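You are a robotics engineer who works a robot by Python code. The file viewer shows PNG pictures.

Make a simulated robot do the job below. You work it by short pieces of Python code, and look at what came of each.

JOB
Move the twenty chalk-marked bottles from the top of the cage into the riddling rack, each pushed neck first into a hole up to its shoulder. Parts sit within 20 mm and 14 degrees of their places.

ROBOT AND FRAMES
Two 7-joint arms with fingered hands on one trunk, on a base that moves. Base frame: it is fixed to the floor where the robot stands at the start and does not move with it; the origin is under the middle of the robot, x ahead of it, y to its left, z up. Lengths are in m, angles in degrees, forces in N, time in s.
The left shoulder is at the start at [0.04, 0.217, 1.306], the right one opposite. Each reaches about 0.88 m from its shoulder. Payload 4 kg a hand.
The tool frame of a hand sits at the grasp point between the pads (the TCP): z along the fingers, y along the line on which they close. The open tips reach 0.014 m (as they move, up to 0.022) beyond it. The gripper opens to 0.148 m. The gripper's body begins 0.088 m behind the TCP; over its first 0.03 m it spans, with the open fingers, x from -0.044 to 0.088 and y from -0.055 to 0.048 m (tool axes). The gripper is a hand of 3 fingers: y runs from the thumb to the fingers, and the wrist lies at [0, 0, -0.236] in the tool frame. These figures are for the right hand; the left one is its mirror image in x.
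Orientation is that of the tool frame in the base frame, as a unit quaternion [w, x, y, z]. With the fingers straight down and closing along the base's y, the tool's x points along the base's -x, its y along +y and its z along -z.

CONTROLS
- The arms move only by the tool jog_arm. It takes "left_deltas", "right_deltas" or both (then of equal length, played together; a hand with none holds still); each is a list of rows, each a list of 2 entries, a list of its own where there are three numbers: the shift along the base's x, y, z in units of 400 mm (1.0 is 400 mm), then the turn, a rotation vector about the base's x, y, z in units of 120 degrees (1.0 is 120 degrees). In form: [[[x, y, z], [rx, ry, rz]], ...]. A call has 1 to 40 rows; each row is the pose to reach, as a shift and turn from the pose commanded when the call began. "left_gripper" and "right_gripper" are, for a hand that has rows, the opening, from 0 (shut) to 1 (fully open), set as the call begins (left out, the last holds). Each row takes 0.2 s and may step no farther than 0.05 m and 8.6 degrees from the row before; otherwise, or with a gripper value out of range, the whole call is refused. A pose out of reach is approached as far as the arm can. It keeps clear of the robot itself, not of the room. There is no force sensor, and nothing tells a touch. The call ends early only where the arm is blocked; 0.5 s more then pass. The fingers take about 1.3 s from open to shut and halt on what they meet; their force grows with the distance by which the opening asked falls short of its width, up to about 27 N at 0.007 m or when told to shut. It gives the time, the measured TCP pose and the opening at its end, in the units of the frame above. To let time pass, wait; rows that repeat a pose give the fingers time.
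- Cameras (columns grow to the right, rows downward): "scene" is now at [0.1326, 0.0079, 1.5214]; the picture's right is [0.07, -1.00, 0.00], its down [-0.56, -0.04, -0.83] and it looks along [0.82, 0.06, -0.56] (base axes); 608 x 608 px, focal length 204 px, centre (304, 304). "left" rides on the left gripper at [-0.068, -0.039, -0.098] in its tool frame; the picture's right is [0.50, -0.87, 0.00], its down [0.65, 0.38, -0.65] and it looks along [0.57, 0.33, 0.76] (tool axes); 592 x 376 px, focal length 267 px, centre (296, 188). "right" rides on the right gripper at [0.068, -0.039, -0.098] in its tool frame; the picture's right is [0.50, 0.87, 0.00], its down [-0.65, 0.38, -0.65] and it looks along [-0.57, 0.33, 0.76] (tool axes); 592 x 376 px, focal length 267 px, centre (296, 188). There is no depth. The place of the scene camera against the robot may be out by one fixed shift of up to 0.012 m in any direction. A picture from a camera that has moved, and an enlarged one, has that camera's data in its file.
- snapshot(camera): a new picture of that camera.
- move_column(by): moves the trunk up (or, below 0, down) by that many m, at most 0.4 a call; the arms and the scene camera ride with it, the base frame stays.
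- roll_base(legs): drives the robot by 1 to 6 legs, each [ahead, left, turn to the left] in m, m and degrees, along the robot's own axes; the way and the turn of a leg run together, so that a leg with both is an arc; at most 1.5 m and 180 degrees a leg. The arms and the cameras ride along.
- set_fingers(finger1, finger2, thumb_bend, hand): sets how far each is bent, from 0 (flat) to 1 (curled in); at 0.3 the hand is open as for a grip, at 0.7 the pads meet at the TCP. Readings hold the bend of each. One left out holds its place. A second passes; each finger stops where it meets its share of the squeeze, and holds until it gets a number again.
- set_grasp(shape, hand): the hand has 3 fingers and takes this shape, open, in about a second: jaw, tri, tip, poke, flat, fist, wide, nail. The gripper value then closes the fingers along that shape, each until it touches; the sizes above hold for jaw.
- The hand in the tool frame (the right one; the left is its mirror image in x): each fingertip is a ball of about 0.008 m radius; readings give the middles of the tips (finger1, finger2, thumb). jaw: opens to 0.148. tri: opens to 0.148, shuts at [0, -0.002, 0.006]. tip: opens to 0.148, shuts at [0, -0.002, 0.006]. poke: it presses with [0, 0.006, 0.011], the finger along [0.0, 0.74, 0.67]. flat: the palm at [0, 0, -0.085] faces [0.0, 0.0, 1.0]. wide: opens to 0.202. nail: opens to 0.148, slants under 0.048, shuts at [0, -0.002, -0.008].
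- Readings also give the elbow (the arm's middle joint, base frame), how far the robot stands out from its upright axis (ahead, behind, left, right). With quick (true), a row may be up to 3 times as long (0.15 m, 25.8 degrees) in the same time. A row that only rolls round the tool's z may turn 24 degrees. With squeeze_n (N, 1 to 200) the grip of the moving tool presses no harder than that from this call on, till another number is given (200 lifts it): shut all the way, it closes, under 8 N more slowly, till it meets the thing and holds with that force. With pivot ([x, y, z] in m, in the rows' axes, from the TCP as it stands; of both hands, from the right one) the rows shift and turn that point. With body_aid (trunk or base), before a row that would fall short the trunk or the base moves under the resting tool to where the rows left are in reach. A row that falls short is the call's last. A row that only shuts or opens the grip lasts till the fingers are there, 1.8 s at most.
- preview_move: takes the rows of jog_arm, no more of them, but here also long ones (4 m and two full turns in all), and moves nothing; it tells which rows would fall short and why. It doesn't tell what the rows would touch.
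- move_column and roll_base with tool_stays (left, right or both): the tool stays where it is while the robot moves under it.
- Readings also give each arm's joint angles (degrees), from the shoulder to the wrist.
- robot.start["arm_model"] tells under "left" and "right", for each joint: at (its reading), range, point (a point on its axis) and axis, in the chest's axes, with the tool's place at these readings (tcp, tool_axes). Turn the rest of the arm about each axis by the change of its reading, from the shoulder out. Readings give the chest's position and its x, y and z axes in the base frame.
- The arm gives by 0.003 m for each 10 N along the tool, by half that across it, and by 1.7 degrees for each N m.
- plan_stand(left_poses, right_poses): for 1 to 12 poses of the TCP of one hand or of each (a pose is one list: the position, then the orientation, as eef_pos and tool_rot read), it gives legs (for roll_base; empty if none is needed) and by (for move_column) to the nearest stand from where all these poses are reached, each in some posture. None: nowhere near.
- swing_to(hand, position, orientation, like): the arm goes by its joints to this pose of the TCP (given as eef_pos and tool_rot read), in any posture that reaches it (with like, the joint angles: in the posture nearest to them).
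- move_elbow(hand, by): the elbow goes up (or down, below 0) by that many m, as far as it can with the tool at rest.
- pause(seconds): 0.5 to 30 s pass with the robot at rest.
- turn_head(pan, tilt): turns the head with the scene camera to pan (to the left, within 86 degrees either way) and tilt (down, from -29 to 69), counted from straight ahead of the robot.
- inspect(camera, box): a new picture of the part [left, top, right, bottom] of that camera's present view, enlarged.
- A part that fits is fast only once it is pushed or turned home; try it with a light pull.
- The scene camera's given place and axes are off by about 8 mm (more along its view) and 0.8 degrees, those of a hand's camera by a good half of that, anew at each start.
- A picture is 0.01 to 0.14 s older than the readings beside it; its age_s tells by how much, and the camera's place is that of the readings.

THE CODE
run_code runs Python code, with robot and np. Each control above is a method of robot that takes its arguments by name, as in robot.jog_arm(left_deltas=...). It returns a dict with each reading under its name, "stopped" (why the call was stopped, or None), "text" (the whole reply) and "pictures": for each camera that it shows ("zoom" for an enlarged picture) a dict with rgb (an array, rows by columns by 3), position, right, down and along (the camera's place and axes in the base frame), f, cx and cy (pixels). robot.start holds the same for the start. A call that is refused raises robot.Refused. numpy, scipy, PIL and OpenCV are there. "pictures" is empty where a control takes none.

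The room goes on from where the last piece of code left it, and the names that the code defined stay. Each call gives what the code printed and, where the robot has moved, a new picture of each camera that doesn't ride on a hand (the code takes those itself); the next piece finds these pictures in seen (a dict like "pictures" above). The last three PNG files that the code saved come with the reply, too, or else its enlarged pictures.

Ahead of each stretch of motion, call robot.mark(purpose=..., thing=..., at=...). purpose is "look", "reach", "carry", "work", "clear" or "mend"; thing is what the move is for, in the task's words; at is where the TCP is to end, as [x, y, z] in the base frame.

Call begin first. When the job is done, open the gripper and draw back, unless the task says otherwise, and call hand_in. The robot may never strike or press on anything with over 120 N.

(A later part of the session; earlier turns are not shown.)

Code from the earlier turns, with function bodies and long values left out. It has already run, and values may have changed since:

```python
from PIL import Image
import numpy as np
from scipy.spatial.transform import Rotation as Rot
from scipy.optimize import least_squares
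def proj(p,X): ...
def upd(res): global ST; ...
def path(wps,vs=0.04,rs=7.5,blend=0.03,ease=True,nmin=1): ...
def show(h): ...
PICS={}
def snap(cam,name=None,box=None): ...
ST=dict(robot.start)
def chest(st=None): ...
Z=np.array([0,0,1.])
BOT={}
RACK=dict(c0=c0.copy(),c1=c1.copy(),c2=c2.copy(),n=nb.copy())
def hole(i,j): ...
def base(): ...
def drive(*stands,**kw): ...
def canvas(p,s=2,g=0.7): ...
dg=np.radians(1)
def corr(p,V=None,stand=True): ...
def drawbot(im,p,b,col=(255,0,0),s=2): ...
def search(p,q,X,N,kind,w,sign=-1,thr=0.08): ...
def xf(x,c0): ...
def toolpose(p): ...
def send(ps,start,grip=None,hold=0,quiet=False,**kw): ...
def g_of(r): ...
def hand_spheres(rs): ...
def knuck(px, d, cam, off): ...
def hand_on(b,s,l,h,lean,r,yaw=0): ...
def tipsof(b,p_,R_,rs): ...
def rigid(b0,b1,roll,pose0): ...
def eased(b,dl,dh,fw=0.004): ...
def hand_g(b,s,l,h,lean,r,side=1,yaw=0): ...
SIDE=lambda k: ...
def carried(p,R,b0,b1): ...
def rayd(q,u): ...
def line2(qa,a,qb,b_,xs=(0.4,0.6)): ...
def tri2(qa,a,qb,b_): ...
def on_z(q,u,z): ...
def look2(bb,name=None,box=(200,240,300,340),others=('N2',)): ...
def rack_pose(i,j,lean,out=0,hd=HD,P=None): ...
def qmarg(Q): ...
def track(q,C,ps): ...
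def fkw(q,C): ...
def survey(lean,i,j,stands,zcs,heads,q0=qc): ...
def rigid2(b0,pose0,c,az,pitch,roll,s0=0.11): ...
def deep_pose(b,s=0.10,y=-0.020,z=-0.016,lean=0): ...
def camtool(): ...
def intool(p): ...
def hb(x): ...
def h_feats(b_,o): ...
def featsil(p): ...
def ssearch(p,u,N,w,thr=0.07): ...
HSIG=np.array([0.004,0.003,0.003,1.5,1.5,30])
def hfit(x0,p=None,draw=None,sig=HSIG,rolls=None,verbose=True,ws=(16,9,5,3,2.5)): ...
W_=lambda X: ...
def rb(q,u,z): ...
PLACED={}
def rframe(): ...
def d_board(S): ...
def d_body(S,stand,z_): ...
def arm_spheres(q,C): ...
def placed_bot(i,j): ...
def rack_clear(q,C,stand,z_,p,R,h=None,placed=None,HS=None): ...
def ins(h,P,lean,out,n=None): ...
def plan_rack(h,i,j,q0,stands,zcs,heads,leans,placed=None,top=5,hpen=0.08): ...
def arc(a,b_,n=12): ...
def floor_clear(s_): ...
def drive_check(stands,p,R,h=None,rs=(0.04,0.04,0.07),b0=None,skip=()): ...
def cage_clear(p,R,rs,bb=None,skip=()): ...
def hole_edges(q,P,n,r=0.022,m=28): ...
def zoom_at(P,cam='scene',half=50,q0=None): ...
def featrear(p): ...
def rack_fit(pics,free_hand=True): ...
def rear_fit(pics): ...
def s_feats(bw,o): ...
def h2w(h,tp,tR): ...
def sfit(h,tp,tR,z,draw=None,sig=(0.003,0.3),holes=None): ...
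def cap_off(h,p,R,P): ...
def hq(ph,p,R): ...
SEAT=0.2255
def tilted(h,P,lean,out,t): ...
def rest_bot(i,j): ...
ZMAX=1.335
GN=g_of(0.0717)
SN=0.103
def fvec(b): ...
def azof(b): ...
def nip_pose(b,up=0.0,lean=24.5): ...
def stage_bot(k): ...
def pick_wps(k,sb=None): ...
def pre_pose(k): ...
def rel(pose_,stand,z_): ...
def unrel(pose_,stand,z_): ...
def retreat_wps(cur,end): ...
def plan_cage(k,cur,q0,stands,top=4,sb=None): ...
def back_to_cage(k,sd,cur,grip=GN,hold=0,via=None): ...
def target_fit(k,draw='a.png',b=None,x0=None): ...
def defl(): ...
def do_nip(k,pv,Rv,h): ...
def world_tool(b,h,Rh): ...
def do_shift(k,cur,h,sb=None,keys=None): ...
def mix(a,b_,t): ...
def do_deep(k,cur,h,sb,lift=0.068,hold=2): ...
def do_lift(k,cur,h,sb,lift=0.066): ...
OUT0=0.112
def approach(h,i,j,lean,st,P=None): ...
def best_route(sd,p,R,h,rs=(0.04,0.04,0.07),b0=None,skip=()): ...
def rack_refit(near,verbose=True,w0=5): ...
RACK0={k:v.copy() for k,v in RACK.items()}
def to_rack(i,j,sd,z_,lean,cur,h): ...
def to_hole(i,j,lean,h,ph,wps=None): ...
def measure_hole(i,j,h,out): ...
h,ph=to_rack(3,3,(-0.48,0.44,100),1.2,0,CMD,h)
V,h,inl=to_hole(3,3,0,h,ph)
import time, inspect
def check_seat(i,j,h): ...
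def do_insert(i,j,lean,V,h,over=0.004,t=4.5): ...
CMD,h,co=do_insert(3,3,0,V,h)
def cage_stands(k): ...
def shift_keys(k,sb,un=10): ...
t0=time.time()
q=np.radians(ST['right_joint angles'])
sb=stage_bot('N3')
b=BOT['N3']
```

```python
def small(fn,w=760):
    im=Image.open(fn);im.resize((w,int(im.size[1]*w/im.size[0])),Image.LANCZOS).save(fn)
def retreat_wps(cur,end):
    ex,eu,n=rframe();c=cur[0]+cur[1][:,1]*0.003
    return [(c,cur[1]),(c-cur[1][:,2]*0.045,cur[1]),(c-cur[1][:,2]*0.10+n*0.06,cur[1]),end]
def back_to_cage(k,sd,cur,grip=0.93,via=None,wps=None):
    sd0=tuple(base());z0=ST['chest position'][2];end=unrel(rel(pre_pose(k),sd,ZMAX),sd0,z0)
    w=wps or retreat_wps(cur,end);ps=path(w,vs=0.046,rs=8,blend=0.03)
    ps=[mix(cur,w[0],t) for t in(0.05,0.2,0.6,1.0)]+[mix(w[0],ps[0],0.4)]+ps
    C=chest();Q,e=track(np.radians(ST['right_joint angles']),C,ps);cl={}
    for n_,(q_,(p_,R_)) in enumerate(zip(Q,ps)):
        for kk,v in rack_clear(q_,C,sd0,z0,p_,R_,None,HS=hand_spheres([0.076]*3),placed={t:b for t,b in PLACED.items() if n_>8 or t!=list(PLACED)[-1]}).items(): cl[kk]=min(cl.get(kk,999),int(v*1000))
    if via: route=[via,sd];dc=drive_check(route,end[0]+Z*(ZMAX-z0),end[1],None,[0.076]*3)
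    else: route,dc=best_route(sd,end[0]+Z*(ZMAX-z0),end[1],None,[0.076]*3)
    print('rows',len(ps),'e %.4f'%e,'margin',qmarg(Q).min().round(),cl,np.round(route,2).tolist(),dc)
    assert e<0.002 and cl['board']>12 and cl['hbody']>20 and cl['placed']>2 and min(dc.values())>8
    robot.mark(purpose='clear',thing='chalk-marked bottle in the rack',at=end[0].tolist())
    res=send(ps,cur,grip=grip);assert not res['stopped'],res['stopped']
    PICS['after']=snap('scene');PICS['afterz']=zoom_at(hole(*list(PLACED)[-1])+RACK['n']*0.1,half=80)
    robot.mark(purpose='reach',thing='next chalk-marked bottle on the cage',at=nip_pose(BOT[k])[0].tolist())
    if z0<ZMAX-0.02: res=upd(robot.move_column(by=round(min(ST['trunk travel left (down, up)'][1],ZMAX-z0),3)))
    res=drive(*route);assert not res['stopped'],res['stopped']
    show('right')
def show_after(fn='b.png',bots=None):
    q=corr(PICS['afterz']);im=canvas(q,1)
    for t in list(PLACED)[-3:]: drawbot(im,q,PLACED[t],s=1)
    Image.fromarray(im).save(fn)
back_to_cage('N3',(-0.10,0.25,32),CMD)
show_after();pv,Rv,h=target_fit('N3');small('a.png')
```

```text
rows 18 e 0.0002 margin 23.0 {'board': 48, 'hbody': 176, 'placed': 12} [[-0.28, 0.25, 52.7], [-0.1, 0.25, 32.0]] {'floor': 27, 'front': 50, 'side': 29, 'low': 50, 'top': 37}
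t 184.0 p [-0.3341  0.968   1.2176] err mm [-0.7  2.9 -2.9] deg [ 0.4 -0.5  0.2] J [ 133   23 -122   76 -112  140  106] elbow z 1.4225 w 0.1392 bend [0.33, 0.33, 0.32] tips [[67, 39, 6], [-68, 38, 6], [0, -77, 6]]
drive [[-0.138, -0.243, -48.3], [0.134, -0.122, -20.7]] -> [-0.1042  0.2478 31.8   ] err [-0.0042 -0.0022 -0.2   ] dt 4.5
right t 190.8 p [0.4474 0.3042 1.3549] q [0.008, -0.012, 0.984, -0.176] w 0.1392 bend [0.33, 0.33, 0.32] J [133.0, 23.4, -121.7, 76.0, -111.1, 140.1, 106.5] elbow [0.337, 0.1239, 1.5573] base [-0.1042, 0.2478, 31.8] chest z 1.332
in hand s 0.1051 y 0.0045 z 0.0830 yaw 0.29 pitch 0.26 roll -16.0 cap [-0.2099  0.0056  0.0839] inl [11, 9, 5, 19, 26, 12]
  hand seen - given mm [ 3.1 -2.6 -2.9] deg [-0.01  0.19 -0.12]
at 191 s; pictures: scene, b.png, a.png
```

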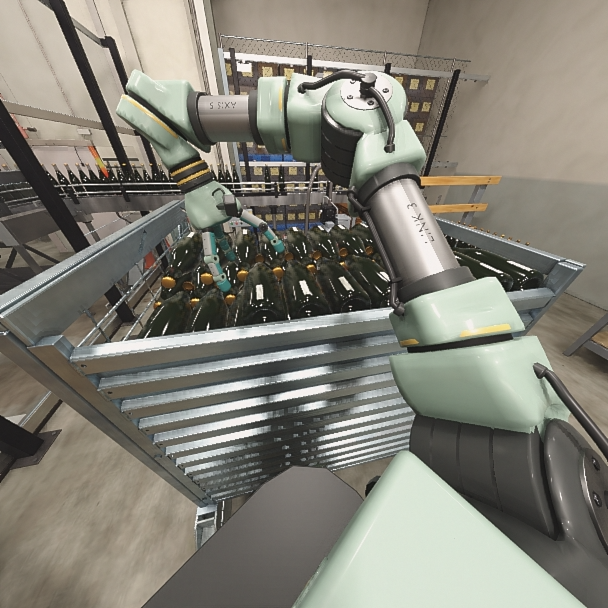

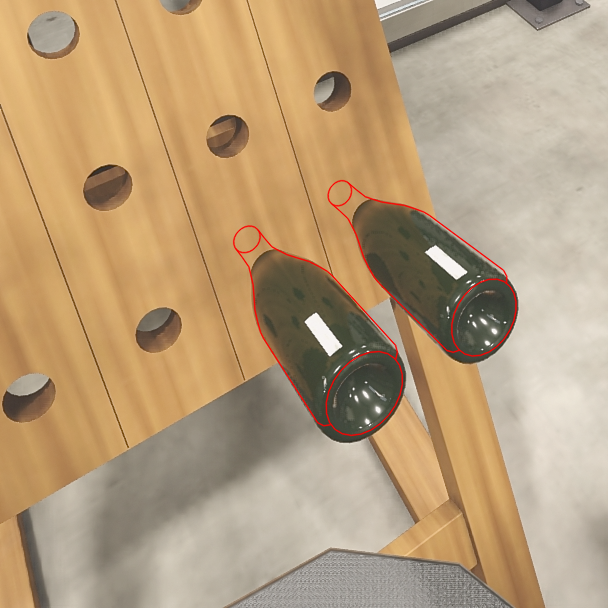

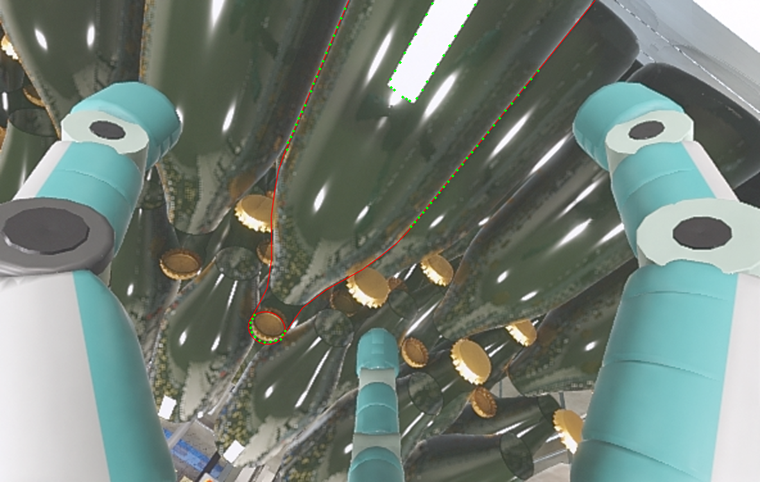

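```python
def do_nip(k,pv,Rv,h,dn=-0.0015):
    b=BOT[k];n_=nip_pose(b,dn)
    ps=path([(pv,Rv),nip_pose(b,0.028),nip_pose(b,0.007)],vs=0.024,rs=6,blend=0.008)+[n_]
    robot.mark(purpose='reach',thing='chalk-marked bottle on the cage',at=n_[0].tolist())
    res=send(ps,(pv,Rv),grip=GN);assert not res['stopped'],res['stopped']
    h0,p=hfit([SN,-0.021,0.002,0,0,h['x'][5]+4.5],sig=np.array([0.003,0.003,0.003,0.8,0.8,10]),rolls=h['x'][5]+np.arange(-12,12,1.))
    assert abs(h0['x'][1]+0.021)<0.004 and h0['x'][2]<0.0055,'nip pose off'
    res=send([n_],n_,grip=0.35,quiet=True);print('  close1',ST['clock'],ST['right_bend'],defl())
    c_=(n_[0]+Z*0.003,n_[1]);res=send([c_]*3,n_,grip=0.3,quiet=True);print('  close2',ST['clock'],ST['right_bend'],defl())
    h1,p=hfit(h0['x'],draw='a.png',sig=np.array([0.003,0.003,0.003,0.8,0.8,10]))
    return c_,h1
CMD,h=do_nip('N3',pv,Rv,h);small('a.png')
```

```text
t 192.5 p [0.4456 0.2983 1.2663] err mm [-2.2  3.3  3.9] deg [ 0.4 -0.  -0.2] J [ 123   26 -118   85 -114  134  120] elbow z 1.5111 w 0.1249 bend [0.36, 0.36, 0.37] tips [[62, 35, 6], [-62, 35, 6], [0, -72, 7]]
in hand s 0.1010 y -0.0197 z 0.0042 yaw 0.17 pitch 0.37 roll -21.0 cap [-0.214  -0.0191  0.0055] inl [10, 8, 7, 19, 25, 8]
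  close1 194.1 [0.56, 0.54, 0.42] [np.float64(12.6), np.float64(10.6)]
  close2 194.8 [0.56, 0.54, 0.42] [np.float64(12.6), np.float64(11.2)]
in hand s 0.1010 y -0.0193 z 0.0016 yaw 0.13 pitch 0.36 roll -20.3 cap [-0.214  -0.0188  0.003 ] inl [10, 8, 7, 15, 25, 9]
at 195 s; pictures: scene, a.png
```

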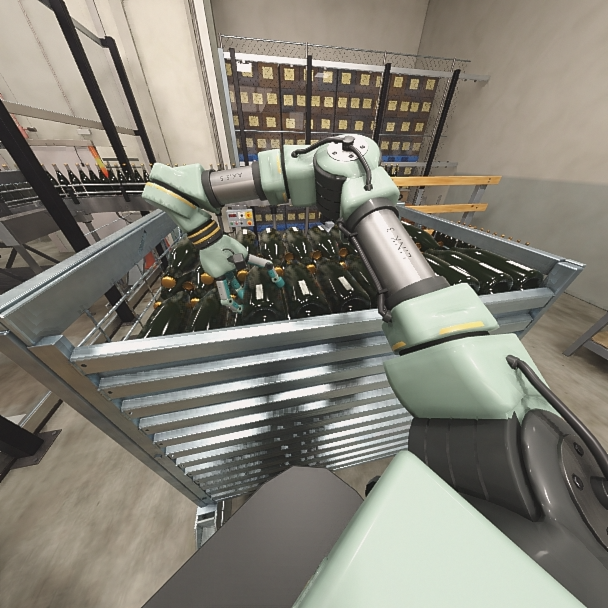

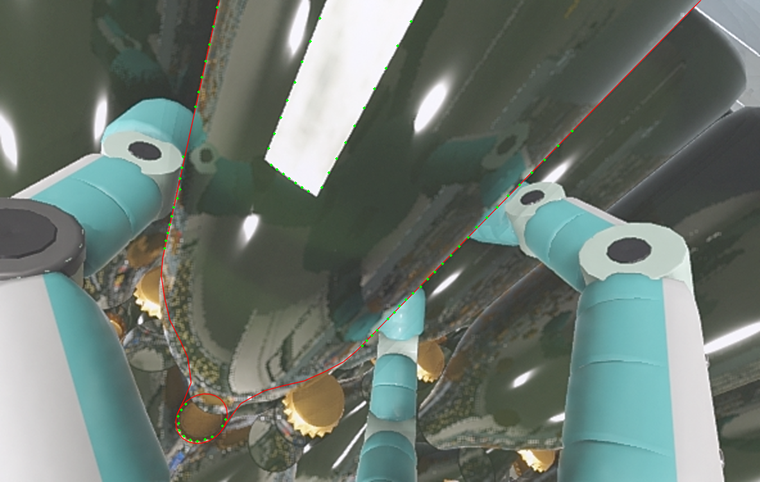

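```python
_sk=shift_keys
def shift_keys(k,sb,un=12): return _sk(k,sb,un)
def defl():
    t=np.array(ST['right_fingertips']);return [round(float(t[i,1]*0.866-abs(t[i,0])*0.5)*1000,1) for i in(0,1)]
def do_deep(k,cur,h,sb,hold=2,s=0.1025):
    d=deep_pose(sb,s=s,y=-0.0195,z=-0.0135)
    robot.mark(purpose='reach',thing='chalk-marked bottle, deeper grip',at=d[0].tolist())
    ps=path([cur,d],vs=0.009,rs=5.5,ease=False)
    res=send(ps,cur,grip=g_of(0.075),hold=hold);assert not res['stopped'],res['stopped']
    h0,p=hfit([s,-0.0195,-0.013,0,0,h['x'][5]],sig=np.array([0.003,0.003,0.003,1,1,20]),rolls=h['x'][5]+np.arange(-35,35,1.),draw='a.png')
    assert abs(h0['x'][1]+0.0195)<0.005 and h0['x'][2]<-0.008 and sum(h0['inl'])>45,'deep pose off'
    res=send([d],d,grip=0.3,quiet=True);print('  close1',ST['clock'],ST['right_bend'],defl())
    c_=(d[0]+Z*0.002,d[1]);res=send([c_]*3,d,grip=0.25,quiet=True);print('  close2',ST['clock'],ST['right_bend'],defl())
    assert sum(defl())>14,'weak squeeze'
    return c_,h0
CMD,h,sb=do_shift('N3',CMD,h)
assert h['x'][2]<0.009
CMD,h=do_deep('N3',CMD,h,sb)
CMD,h=do_lift('N3',CMD,h,sb);small('a.png')
t0=time.time();q=np.radians(ST['right_joint angles'])
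RS=[(-0.42,.44),(-0.42,.50),(-0.48,.44),(-0.48,.50),(-0.36,.39),(-0.48,.39),(-0.6,.39)]
RACK.update({k:v.copy() for k,v in RACK0.items()})
for r in plan_rack(h,3,2,q,RS,(1.12,1.2),(90,100,110,120),(0,10),top=5): print(r)
print(time.time()-t0)
```

```text
rows 12 {'front': 60, 'side': 136, 'low': 36, 'top': 19, 'b_top': 12, 'b_side': 163, 'b_rail': 8} margin 27.0
t 197.7 p [0.4423 0.3932 1.2727] err mm [2.1 2.6 4.1] deg [0.2 0.2 0. ] J [ 118   20 -108   75 -110  128  125] elbow z 1.4906 w 0.0789 bend [0.57, 0.55, 0.42] tips [[21, 29, 3], [-25, 29, 5], [0, -68, 5]]
in hand s 0.1009 y -0.0181 z 0.0025 yaw -0.13 pitch 0.73 roll -20.5 cap [-0.2141 -0.0186  0.0053] inl [10, 8, 7, 17, 23, 8]
  staged off mm [ 0.2  1.  -2.2] ax [ 0.    -0.005 -0.008]
t 200.3 p [0.4429 0.3943 1.2605] err mm [1.2 3.4 1.8] deg [ 0.1  0.2 -0. ] J [ 114   30  -98   84 -110  117  135] elbow z 1.4616 w 0.1351 bend [0.34, 0.34, 0.33] tips [[65, 37, 6], [-64, 39, 6], [0, -75, 6]]
in hand s 0.1019 y -0.0225 z -0.0114 yaw -0.12 pitch -0.01 roll -8.1 cap [-0.2131 -0.023  -0.0114] inl [11, 9, 7, 17, 19, 6]
  close1 201.9 [0.53, 0.53, 0.37] [3.6, 4.1]
  close2 202.7 [0.58, 0.58, 0.42] [12.2, 11.5]
t 204.7 p [0.4456 0.3939 1.3299] err mm [1.9 2.9 3.2] deg [ 0.5  0.  -0.1] J [ 121   27 -100   76 -108  124  126] elbow z 1.5055 w 0.0763 bend [0.58, 0.58, 0.42] tips [[20, 27, 4], [-20, 27, 3], [-1, -69, 3]]
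in hand s 0.1020 y -0.0189 z -0.0127 yaw 0.38 pitch -0.72 roll -5.9 cap [-0.213  -0.0175 -0.0154] inl [12, 10, 7, 20, 19, 9]
(19.1, 32, 4, (-0.48, 0.44, 100), 1.12, 0, {'board': 50, 'hbody': 130, 'bbody': 55, 'barm': 111, 'bboard': 21, 'placed': 19}, [74, 15, -106, 54, -101, 104, 102])
(19.1, 32, 4, (-0.48, 0.44, 110), 1.2, 0, {'board': 50, 'hbody': 110, 'bbody': 35, 'barm': 112, 'bboard': 21, 'placed': 19}, [64, 25, -103, 54, -100, 94, 104])
(18.3, 33, 4, (-0.6, 0.39, 120), 1.2, 0, {'board': 50, 'hbody': 173, 'bbody': 116, 'barm': 112, 'bboard': 21, 'placed': 19}, [63, 47, -108, 55, -91, 90, 92])
(18.3, 32, 7, (-0.42, 0.44, 110), 1.12, 0, {'board': 50, 'hbody': 124, 'bbody': 50, 'barm': 112, 'bboard': 21, 'placed': 19}, [72, 23, -102, 62, -101, 100, 112])
(18.3, 34, 7, (-0.48, 0.44, 110), 1.12, 0, {'board': 50, 'hbody': 110, 'bbody': 35, 'barm': 112, 'bboard': 21, 'placed': 19}, [72, 32, -103, 69, -101, 99, 112])
0.966867208480835
at 205 s; pictures: scene, a.png
```

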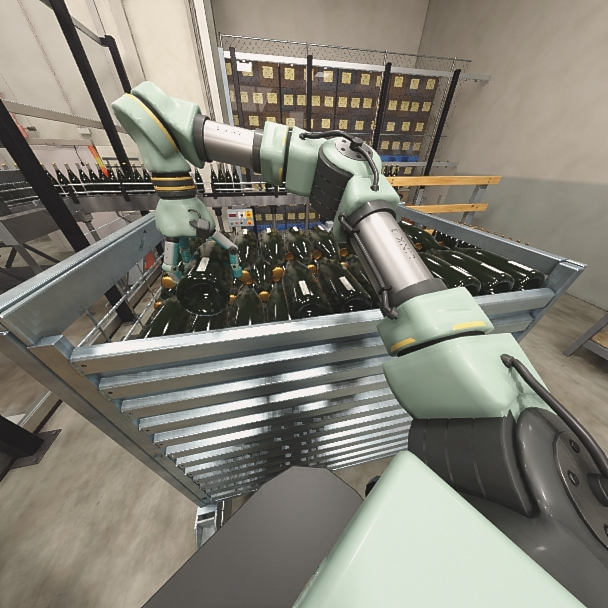

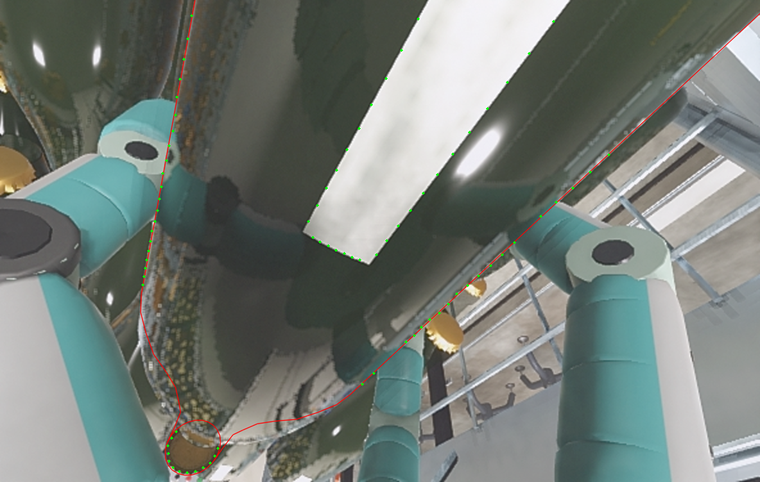

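```python
BIAS=np.array([-0.002,0.006])
def approach(h,i,j,lean,st,P=None):
    ex,eu,n=rframe();P=hole(i,j) if P is None else P
    pre=ins(h,P+ex*BIAS[0]+eu*BIAS[1],lean,OUT0);w=(pre[0]+eu*0.07+n*0.03,pre[1])
    return [st,w,pre]
h,ph=to_rack(3,2,(-0.48,0.44,100),1.12,0,CMD,h)
V,h,inl=to_hole(3,2,0,h,ph);small('a.png',592);small('b.png',700)
```

```text
route [[-0.46, 0.31, 42.03], [-0.48, 0.44, 100.0]] {'floor': 34, 'front': 36, 'side': 55, 'low': 70, 'top': 94, 'b_top': 33, 'b_side': 18, 'b_rail': 18}
drive [[-0.25, 0.26, 10.23], [0.126, 0.065, 57.97]] -> [ -0.4732   0.4386 100.8   ] err [ 0.0068 -0.0014  0.8   ] dt 5.1
in hand s 0.1008 y -0.0187 z -0.0125 yaw 0.11 pitch -1.46 roll -6.2 cap [-0.2141 -0.0183 -0.0179] inl [12, 10, 5, 18, 20, 2]
  rack refit: holes 11 rms 0.13 moved mm [0.6 0.2 0.3] rot [ 0.01 -0.   -0.01]
  rows 11 e 0.0001 margin 30.0 {'board': 160, 'hbody': 134, 'bbody': 59, 'barm': 110, 'bboard': 21, 'placed': 26}
t 216.6 p [-0.4384  0.8394  0.7485] err mm [ 1.2  3.5 -1.7] deg [-0.5  0.1  0.1] J [  76   27 -100   90 -104  101  128] elbow z 1.0312 w 0.0751 bend [0.6, 0.58, 0.42] tips [[17, 27, 2], [-20, 27, 3], [-1, -69, 3]]
in hand s 0.0996 y -0.0186 z -0.0123 yaw -1.10 pitch 0.09 roll -6.0 cap [-0.2154 -0.0228 -0.0119] inl [13, 10, 7, 21, 19, 9]
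  rack refit: holes 11 rms 0.13 moved mm [-0.   0.1 -0.2] rot [0.   0.01 0.  ]
scene fit shift mm [-0.9 -3.8 -1.8] along view -0.0 rot [ 0.07  0.05 -0.06] inl [10, 10, 4, 4, 10, 7, 8]
  cap off [ 3.1 -5.3 21.3  1.3 -1.8]
at 217 s; pictures: scene, a.png, b.png
```

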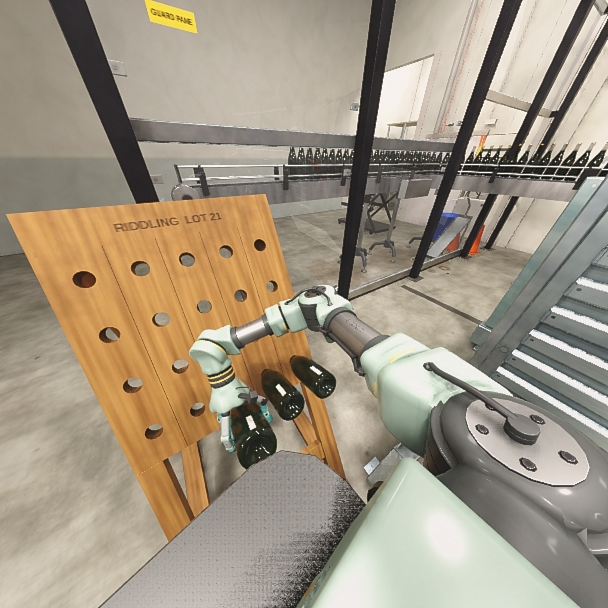

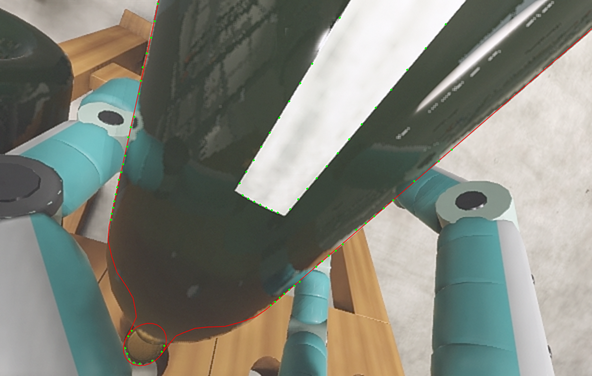

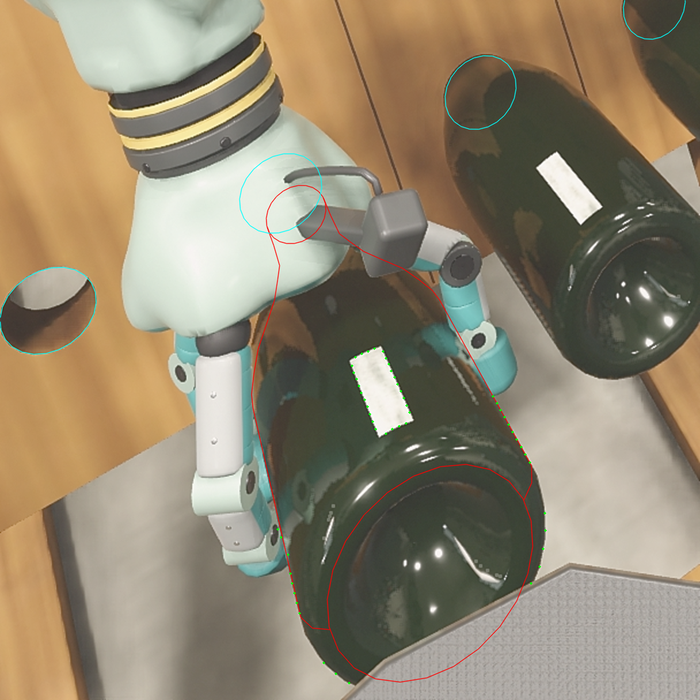

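```python
BIAS=np.array([-0.004,0.010])
def montage(fns,out='m.png',hh=376):
    ims=[Image.open(f).convert('RGB') for f in fns];ims=[im.resize((int(im.size[0]*hh/im.size[1]),hh),Image.LANCZOS) for im in ims]
    M=Image.new('RGB',(sum(i.size[0] for i in ims),hh));x=0
    for im in ims: M.paste(im,(x,0));x+=im.size[0]
    import os
    for f in fns: os.remove(f)
    M.save(out)
def finish_and_return(i,j,lean,V,h,k,stands=None):
    CMD,h,co=do_insert(i,j,lean,V,h)
    assert -93<co[2]<-83.5 and abs(co[0])<5,'not seated?'
    PLACED[i,j]=rest_bot(i,j)
    r=plan_cage(k,CMD,np.radians(ST['right_joint angles']),stands or cage_stands(k),3)
    for t in r: print(t)
    back_to_cage(k,r[0][3],CMD);show_after()
    return target_fit(k)
pv,Rv,h=finish_and_return(3,2,0,V,h,'N4');montage(['a.png','b.png'])
```

```text
t 219.5 p [-0.4413  0.9281  0.6845] err mm [-1.1  0.2  5.4] deg [-0.1 -0.7 -0.8] J [  73   19 -103   63 -105   98  111] elbow z 1.0139 w 0.0746 bend [0.6, 0.59, 0.42] tips [[17, 27, 2], [-18, 26, 3], [-1, -69, 3]]
in hand s 0.1006 y -0.0187 z -0.0122 yaw -0.86 pitch -0.37 roll -6.1 cap [-0.2144 -0.022  -0.0136] inl [13, 10, 7, 20, 23, 3]
scene fit shift mm [-1.2 -2.9 -2. ] along view 0.3 rot [ 0.07  0.01 -0.05] inl [10, 10, 4, 4, 3, 10, 20]
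  seated: cap off [  1.5   9.2 -86.5   0.8   4.7]
(23.9, 24, 6, (-0.1, 0.16, 30), np.float64(1.46), 61, [119, 25, -99, 76, -109, 125, 125])
(23.9, 23, 6, (-0.05, 0.16, 30), np.float64(1.45), 66, [119, 27, -94, 87, -108, 125, 136])
(23.4, 23, 6, (-0.05, 0.09, 30), np.float64(1.46), 65, [118, 15, -96, 73, -107, 124, 134])
rows 17 e 0.0002 margin 24.0 {'board': 44, 'hbody': 192, 'placed': 13} [[-0.28, 0.24, 51.24], [-0.1, 0.16, 30.0]] {'floor': 62, 'front': 50, 'side': 30, 'low': 50, 'top': 37}
t 225.2 p [-0.3396  0.9784  1.1458] err mm [-0.5  4.   3.7] deg [ 0.  -0.4 -0. ] J [ 132   21 -122   73 -111  140  104] elbow z 1.3456 w 0.1374 bend [0.33, 0.33, 0.33] tips [[67, 40, 6], [-66, 39, 6], [0, -77, 6]]
drive [[-0.147, -0.242, -49.56], [0.083, -0.182, -21.24]] -> [-0.0978  0.163  29.5   ] err [ 0.0022  0.003  -0.5   ] dt 4.5
right t 232.9 p [0.4531 0.2082 1.3541] q [0.004, -0.012, 0.985, -0.174] w 0.1374 bend [0.33, 0.33, 0.33] J [132.6, 20.8, -122.3, 72.6, -110.6, 140.0, 103.4] elbow [0.3279, 0.0345, 1.555] base [-0.0978, 0.163, 29.5] chest z 1.3308
in hand s 0.1048 y 0.0045 z 0.0838 yaw 0.18 pitch -0.01 roll -10.7 cap [-0.2102  0.0052  0.0838] inl [11, 9, 5, 19, 26, 11]
  hand seen - given mm [ 0.6  1.  -1.5] deg [-0.    0.   -0.11]
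at 233 s; pictures: scene, m.png
```

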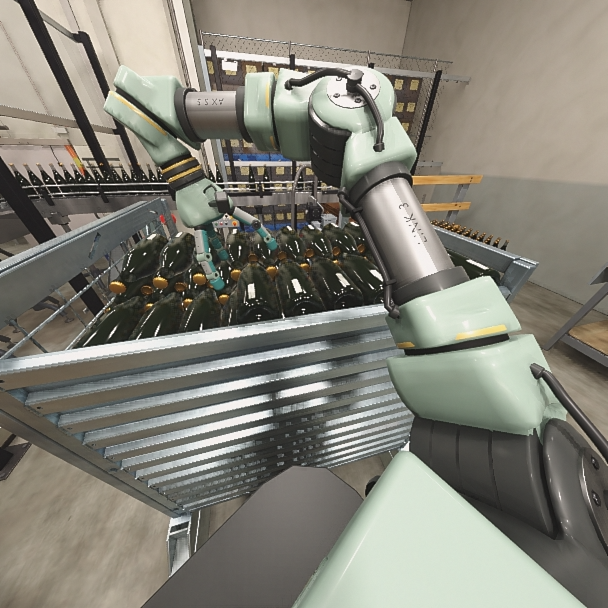

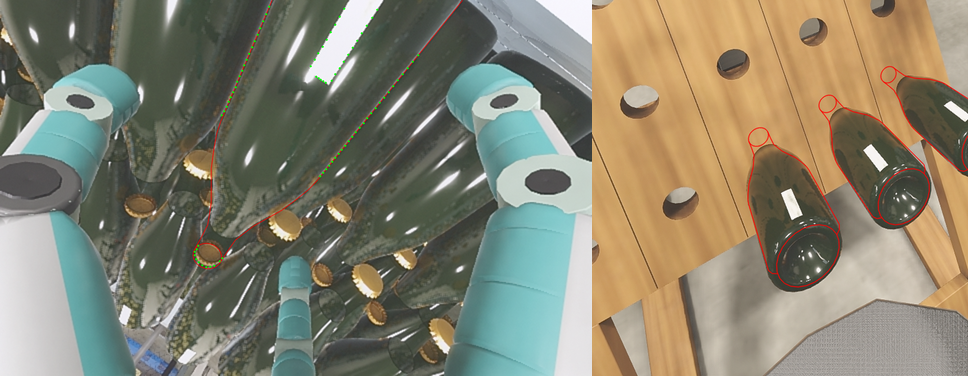

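```python
def pick_near(k,pv,Rv,h):
    assert sum(h['inl'])>55
    CMD,h=do_nip(k,pv,Rv,h);assert h['x'][2]<0.005 and sum(defl())>16,'poor nip'
    CMD,h,sb=do_shift(k,CMD,h);assert h['x'][2]<0.009,'slipped in shift'
    CMD,h=do_deep(k,CMD,h,sb)
    return do_lift(k,CMD,h,sb)
CMD,h=pick_near('N4',pv,Rv,h);small('a.png',592)
q=np.radians(ST['right_joint angles'])
RACK.update({k:v.copy() for k,v in RACK0.items()})
for r in plan_rack(h,3,1,q,RS,(1.12,1.2),(90,100,110,120,130),(0,10),top=5): print(r)
```

```text
t 234.6 p [0.4467 0.2042 1.2655] err mm [-3.7  3.9  3.1] deg [-0.1 -0.  -0.2] J [ 123   24 -119   82 -113  133  117] elbow z 1.5057 w 0.1256 bend [0.36, 0.36, 0.36] tips [[62, 36, 6], [-62, 36, 6], [0, -73, 6]]
in hand s 0.1003 y -0.0200 z 0.0044 yaw 0.10 pitch 0.01 roll -15.1 cap [-0.2147 -0.0196  0.0044] inl [11, 9, 7, 18, 25, 10]
  close1 235.8 [0.54, 0.53, 0.39] [8.8, 8.6]
  close2 236.5 [0.57, 0.56, 0.42] [13.2, 12.1]
in hand s 0.1003 y -0.0189 z 0.0035 yaw 0.14 pitch 0.36 roll -14.8 cap [-0.2147 -0.0184  0.0049] inl [11, 9, 7, 15, 22, 10]
  rows 12 {'front': 60, 'side': 220, 'low': 37, 'top': 20, 'b_top': 13, 'b_side': 257, 'b_rail': 8} margin 27.0
t 239.4 p [0.4435 0.298  1.2734] err mm [1.7 2.1 2.9] deg [ 0.2 -0.1 -0. ] J [ 118   18 -109   72 -110  127  122] elbow z 1.4943 w 0.078 bend [0.58, 0.56, 0.42] tips [[21, 29, 3], [-24, 30, 3], [0, -67, 5]]
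in hand s 0.0995 y -0.0178 z 0.0047 yaw -0.10 pitch 0.33 roll -15.0 cap [-0.2155 -0.0181  0.006 ] inl [12, 9, 7, 19, 24, 9]
  staged off mm [ 0.8  0.9 -2.4] ax [ 0.    -0.003 -0.001]
t 241.8 p [0.4452 0.2993 1.2592] err mm [1.2 3.  0.5] deg [ 0.  -0.2  0. ] J [ 114   27  -99   82 -109  117  133] elbow z 1.4611 w 0.1345 bend [0.34, 0.33, 0.34] tips [[65, 38, 6], [-66, 38, 6], [0, -74, 6]]
in hand s 0.1016 y -0.0221 z -0.0130 yaw 0.29 pitch 0.53 roll -1.9 cap [-0.2133 -0.021  -0.011 ] inl [10, 10, 7, 13, 20, 6]
  close1 243.4 [0.53, 0.53, 0.38] [2.8, 3.0]
  close2 244.2 [0.58, 0.58, 0.43] [12.0, 11.9]
t 245.9 p [0.4471 0.3002 1.327 ] err mm [1.1 3.9 0.3] deg [0.6 0.  0.3] J [ 121   24 -101   74 -107  124  124] elbow z 1.503 w 0.0753 bend [0.58, 0.58, 0.43] tips [[21, 28, 4], [-20, 27, 4], [0, -67, 4]]
in hand s 0.1023 y -0.0190 z -0.0161 yaw 1.05 pitch -0.27 roll 1.5 cap [-0.2126 -0.0151 -0.0171] inl [11, 8, 7, 8, 15, 8]
(18.3, 29, 4, (-0.48, 0.44, 110), 1.12, 0, {'board': 51, 'hbody': 146, 'bbody': 75, 'barm': 109, 'bboard': 21, 'placed': 19}, [72, 12, -102, 51, -100, 101, 113])
(18.3, 29, 4, (-0.6, 0.39, 110), 1.12, 0, {'board': 51, 'hbody': 162, 'bbody': 87, 'barm': 109, 'bboard': 21, 'placed': 19}, [73, 25, -105, 51, -99, 103, 100])
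(np.float64(18.0), 28, 4, (-0.6, 0.39, 120), 1.2, 0, {'board': 51, 'hbody': 146, 'bbody': 78, 'barm': 109, 'bboard': 21, 'placed': 19}, [63, 34, -103, 50, -96, 93, 101])
(17.5, 36, 7, (-0.6, 0.39, 120), 1.12, 0, {'board': 51, 'hbody': 146, 'bbody': 78, 'barm': 109, 'bboard': 21, 'placed': 19}, [72, 42, -103, 66, -98, 97, 109])
(17.5, 29, 7, (-0.6, 0.39, 130), 1.2, 0, {'board': 51, 'hbody': 143, 'bbody': 85, 'barm': 110, 'bboard': 21, 'placed': 19}, [61, 49, -103, 63, -91, 84, 109])
at 246 s; pictures: scene, a.png
```

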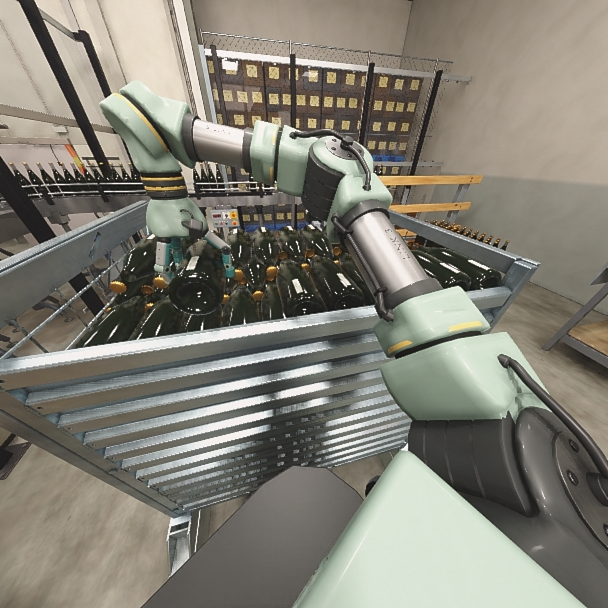

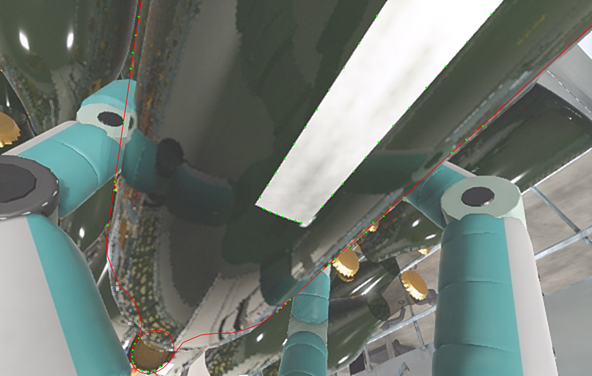

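```python
_hfit=hfit
def hfit(x0,p=None,draw=None,sig=HSIG,rolls=None,verbose=True,ws=(16,9,5,3,2.5)):
    p=p or snap('right');x0=np.array(x0,float);best=None
    for d in([0,0,0,0,0,0],[0,0,0.002,0,0,0],[0,0,-0.002,0,0,0],[0,0.0015,0.002,-0.7,0,0],[0,-0.0015,0,0.7,0,0],[0,0.0015,0,0,0.8,0],[0,0,0.003,-0.7,-0.7,0]):
        b_,_=_hfit(x0+np.array(d),p,None,sig,rolls,False,ws);sc=sum(b_['inl'])
        if best is None or sc>best[0]+1: best=(sc,b_,np.array(d))
    b_,_=_hfit(x0+best[2],p,draw,sig,rolls,verbose,ws)
    return b_,p
t0=time.time();h,_=hfit(h['x'],draw='a.png',rolls=h['x'][5]+np.arange(-12,12,1.));print(time.time()-t0);small('a.png',800)
```

```text
in hand s 0.1014 y -0.0180 z -0.0152 yaw 0.65 pitch -0.34 roll 0.2 cap [-0.2136 -0.0156 -0.0165] inl [12, 11, 7, 20, 14, 9]
3.9574134349823
at 246 s; pictures: a.png
```

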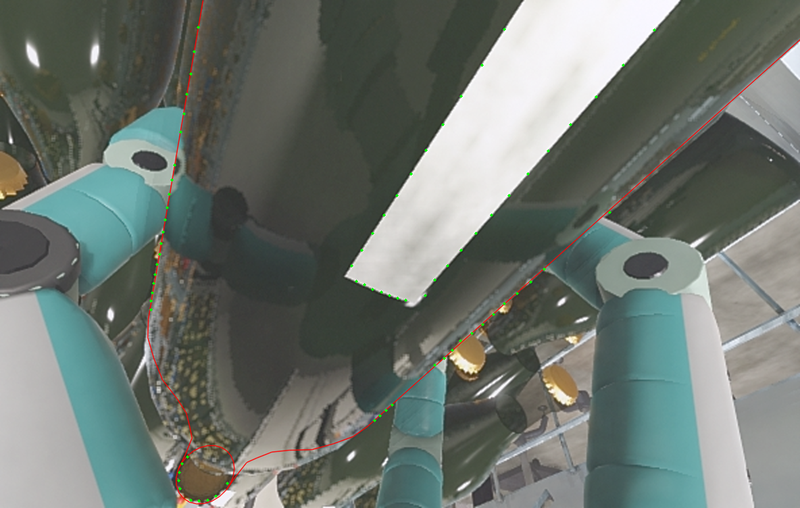

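```python
h,ph=to_rack(3,1,(-0.48,0.44,110),1.12,0,CMD,h)
V,h,inl=to_hole(3,1,0,h,ph);montage(['a.png','b.png'],hh=420)
```

```text
route [[-0.4, 0.16, 41.58], [-0.48, 0.44, 110.0]] {'floor': 35, 'front': 36, 'side': 156, 'low': 70, 'top': 89, 'b_top': 34, 'b_side': 25, 'b_rail': 21}
drive [[-0.246, 0.176, 12.075], [0.264, 0.155, 68.425]] -> [ -0.4848   0.4346 110.1   ] err [-0.0048 -0.0054  0.1   ] dt 5.2
in hand s 0.1007 y -0.0181 z -0.0148 yaw 0.55 pitch -0.44 roll 0.4 cap [-0.2143 -0.016  -0.0165] inl [13, 11, 7, 20, 20, 0]
  rack refit: holes 12 rms 0.12 moved mm [ 1.1 -0.2  0.2] rot [ 0.01  0.   -0.  ]
  rows 11 e 0.0001 margin 25.0 {'board': 164, 'hbody': 148, 'bbody': 78, 'barm': 107, 'bboard': 21, 'placed': 28}
t 257.9 p [-0.5679  0.8344  0.7511] err mm [-1.2  1.4 -0.4] deg [-0.2  0.1 -0.1] J [  74   22  -96   86 -103   98  139] elbow z 1.0268 w 0.0739 bend [0.59, 0.58, 0.43] tips [[17, 27, 3], [-20, 27, 4], [0, -67, 4]]
in hand s 0.0992 y -0.0178 z -0.0149 yaw -0.65 pitch 0.67 roll 0.2 cap [-0.2157 -0.0202 -0.0124] inl [14, 12, 7, 19, 20, 9]
  rack refit: holes 7 rms 0.12 moved mm [-0.1  0.1 -0.2] rot [-0.    0.01  0.  ]
scene fit shift mm [-1.  -4.1 -1.8] along view 0.0 rot [ 0.09  0.01 -0.04] inl [10, 10, 4, 4, 10, 8, 7]
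  cap off [-2.1  0.7 23.7  1.2 -1.3]
at 258 s; pictures: scene, m.png
```

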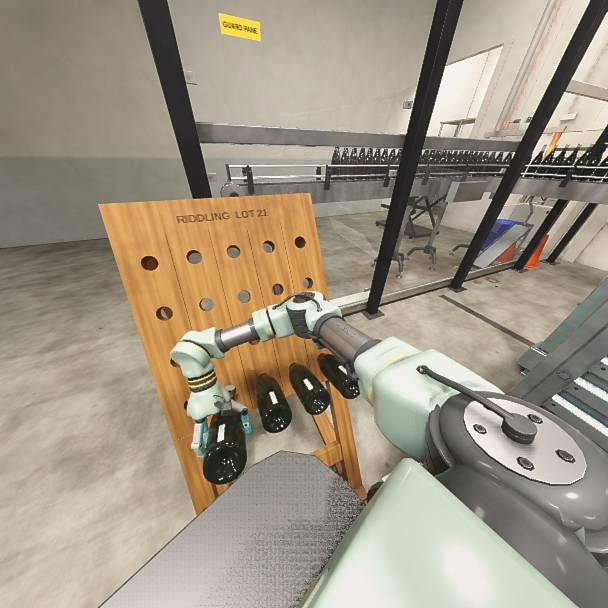

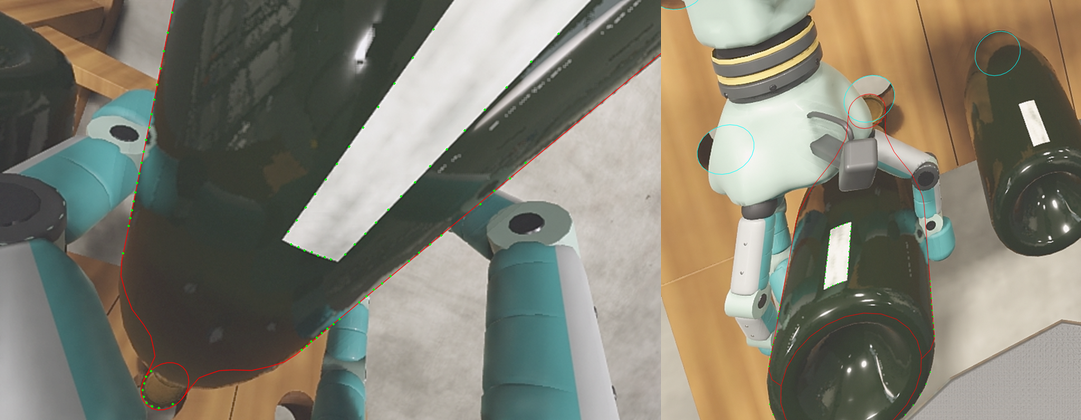

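```python
BIAS=np.array([-0.003,0.010])
pv,Rv,h=finish_and_return(3,1,0,V,h,'N5');montage(['a.png','b.png'])
```

```text
t 260.8 p [-0.564   0.9233  0.6821] err mm [1.1 0.4 5.3] deg [-0.1 -0.3 -0.6] J [  72   16 -100   59 -104   96  120] elbow z 1.003 w 0.0735 bend [0.59, 0.59, 0.43] tips [[17, 27, 3], [-18, 27, 4], [0, -67, 4]]
in hand s 0.0999 y -0.0180 z -0.0151 yaw -0.47 pitch -0.01 roll 0.1 cap [-0.2151 -0.0198 -0.0151] inl [14, 12, 7, 19, 20, 2]
scene fit shift mm [-1.5 -4.6 -2.3] along view -0.1 rot [ 0.1   0.02 -0.01] inl [10, 10, 4, 4, 10, 8, 20]
  seated: cap off [  2.   10.3 -86.2   0.5   5.2]
(23.3, 24, 6, (-0.1, 0.06, 30), np.float64(1.46), 62, [120, 24, -100, 74, -108, 125, 125])
(23.3, 24, 6, (-0.05, 0.06, 30), np.float64(1.46), 61, [119, 26, -95, 86, -107, 125, 136])
(22.8, 23, 6, (-0.05, -0.01, 30), np.float64(1.46), 66, [118, 14, -97, 71, -107, 124, 133])
rows 17 e 0.0002 margin 24.0 {'board': 43, 'hbody': 211, 'placed': 12} [[-0.28, 0.17, 54.03], [-0.1, 0.06, 30.0]] {'floor': 63, 'front': 50, 'side': 62, 'low': 50, 'top': 37}
t 268.4 p [-0.442   0.9932  1.145 ] err mm [1.5 4.7 3.7] deg [ 0.2 -0.   0.3] J [ 132   20 -123   70 -110  140  102] elbow z 1.3455 w 0.1381 bend [0.33, 0.33, 0.33] tips [[66, 39, 6], [-66, 38, 6], [0, -77, 6]]
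drive [[-0.241, -0.249, -56.07], [0.059, -0.205, -24.03]] -> [-0.0999  0.0596 30.    ] err [ 0.0001 -0.0004  0.    ] dt 4.8
right t 276.5 p [0.459  0.1127 1.3545] q [0.002, -0.015, 0.985, -0.172] w 0.1382 bend [0.33, 0.33, 0.33] J [132.3, 19.6, -123.5, 69.9, -109.8, 139.4, 101.7] elbow [0.3261, -0.0564, 1.5574] base [-0.0999, 0.0596, 30.0] chest z 1.3321
in hand s 0.1089 y 0.0045 z 0.0850 yaw -0.09 pitch -0.05 roll -8.0 cap [-0.2061  0.0041  0.0848] inl [9, 8, 6, 19, 26, 12]
  hand seen - given mm [ 0.7 -0.8 -1.5] deg [-0.    0.   -0.12]
at 276 s; pictures: scene, m.png
```

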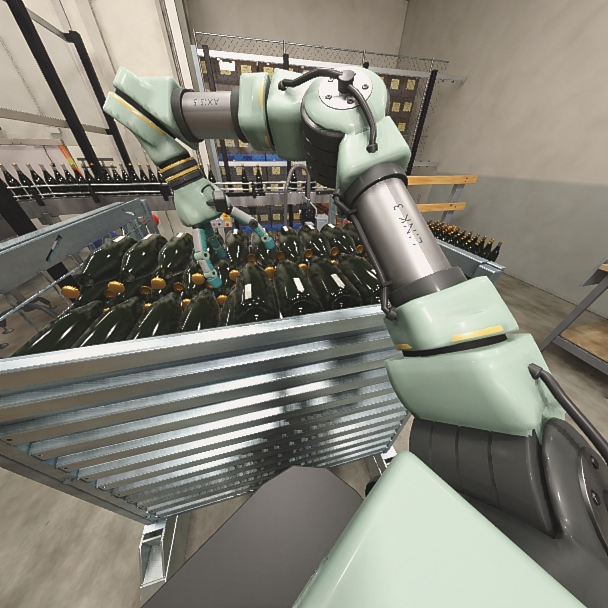

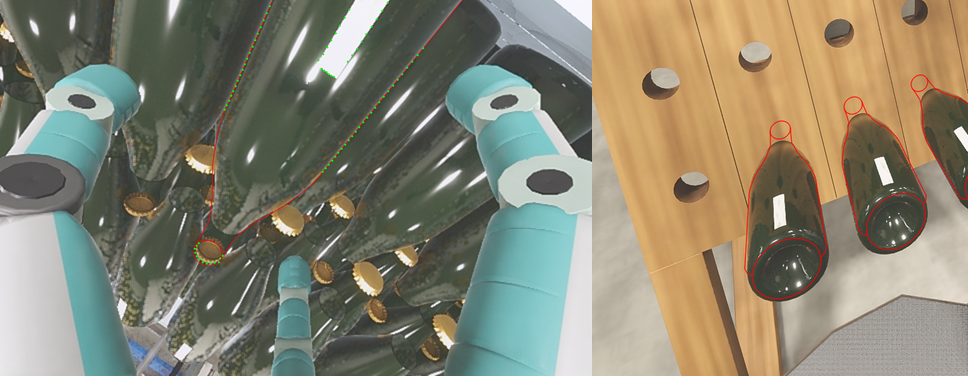

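```python
CMD,h=pick_near('N5',pv,Rv,h);small('a.png',592)
q=np.radians(ST['right_joint angles'])
RACK.update({k:v.copy() for k,v in RACK0.items()})
for r in plan_rack(h,3,0,q,RS+[(-0.55,0.39)],(1.12,1.2),(100,110,120,130),(0,10),top=6): print(r)
```

```text
t 278.0 p [0.4506 0.1087 1.2668] err mm [-2.5  3.4  4.4] deg [ 0.3 -0.2  0.1] J [ 123   23 -120   82 -112  132  117] elbow z 1.5082 w 0.1245 bend [0.36, 0.36, 0.37] tips [[62, 36, 6], [-62, 36, 6], [0, -72, 6]]
in hand s 0.1007 y -0.0195 z 0.0044 yaw 0.03 pitch 0.47 roll -13.1 cap [-0.2143 -0.0194  0.0061] inl [11, 9, 7, 18, 24, 11]
  close1 279.2 [0.48, 0.42, 0.38] [3.0, -0.9]
  close2 280.1 [0.49, 0.42, 0.38] [5.3, -0.9]
in hand s 0.0989 y -0.0207 z 0.0052 yaw 0.15 pitch 0.39 roll -14.2 cap [-0.2161 -0.0202  0.0067] inl [11, 9, 7, 19, 25, 11]
Traceback (most recent call last):
  File "code133", line 1, in <module>
    CMD,h=pick_near('N5',pv,Rv,h);small('a.png',592)
          ~~~~~~~~~^^^^^^^^^^^^^^
  File "code129", line 3, in pick_near
    CMD,h=do_nip(k,pv,Rv,h);assert h['x'][2]<0.005 and sum(defl())>16,'poor nip'
                                   ^^^^^^^^^^^^^^^^^^^^^^^^^^^^^^^^^^
AssertionError: poor nip
at 280 s; pictures: scene, a.png
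```

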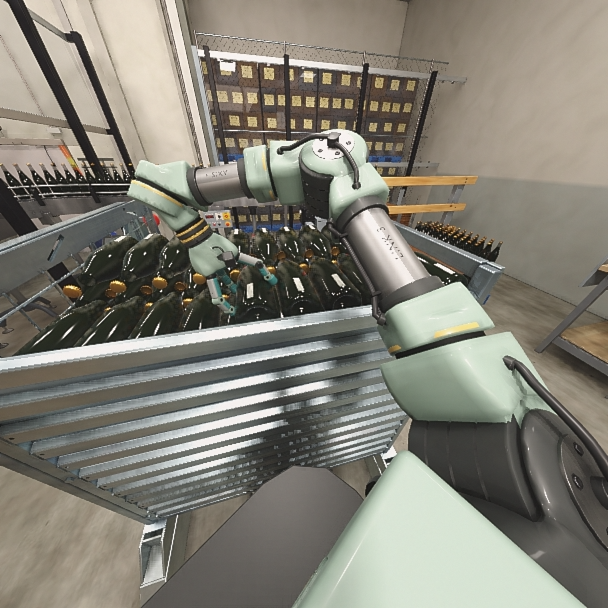

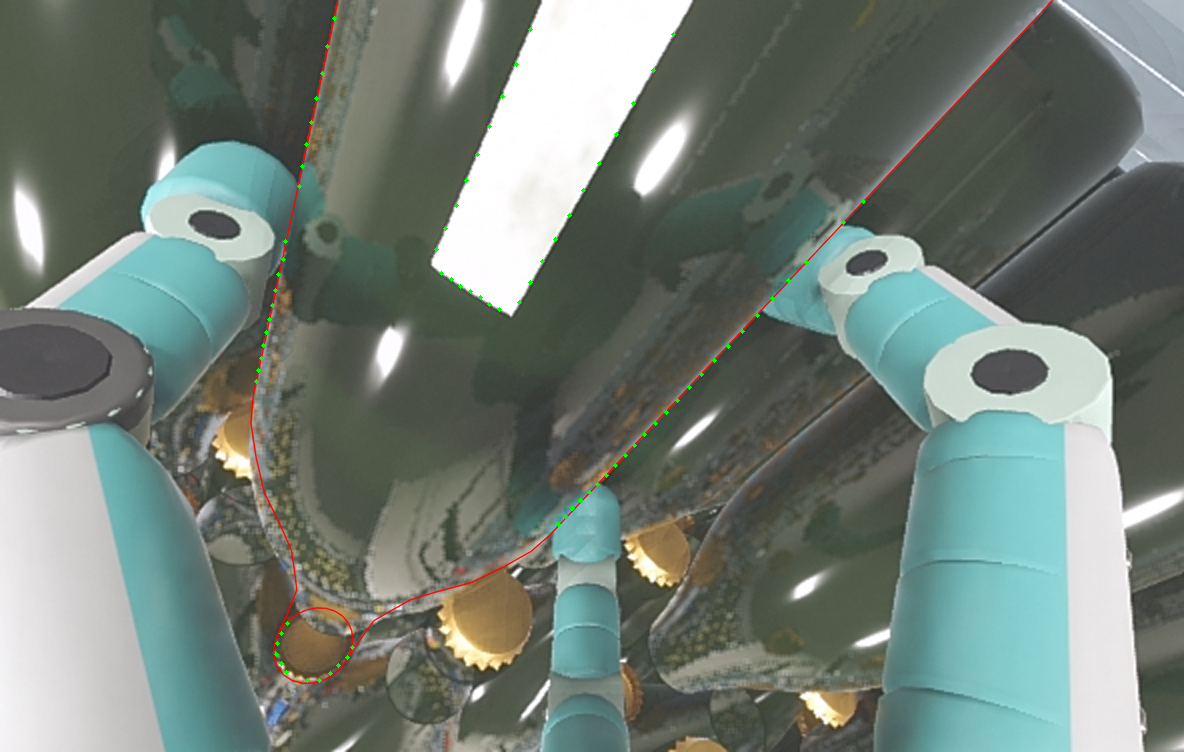

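```python
CMD=(nip_pose(BOT['N5'],-0.0015)[0]+Z*0.003,nip_pose(BOT['N5'])[1])
print(ST['right_fingertips'],ST['right_gripper_width'])
res=send([CMD],CMD,grip=0.2);print(defl())
h,_=hfit([0.0989,-0.0207,0.0052,0.15,0.39,-14.2],draw='a.png',sig=np.array([0.003,0.003,0.003,0.8,0.8,10]));small('a.png',700)
```

```text
[[0.0371, 0.0275, 0.0074], [-0.0531, 0.0296, 0.0063], [-0.0002, -0.0715, 0.0061]] 0.1002
t 280.5 p [0.4507 0.1107 1.2682] err mm [-2.4  5.4  2.8] deg [-0.1 -0.2 -0. ] J [ 123   23 -120   81 -112  133  117] elbow z 1.5066 w 0.099 bend [0.5, 0.42, 0.38] tips [[36, 28, 7], [-53, 30, 6], [1, -73, 7]]
[5.8, -0.9]
in hand s 0.0983 y -0.0210 z 0.0057 yaw 0.19 pitch 0.42 roll -14.4 cap [-0.2167 -0.0202  0.0073] inl [11, 9, 7, 19, 24, 11]
at 281 s; pictures: scene, a.png
```

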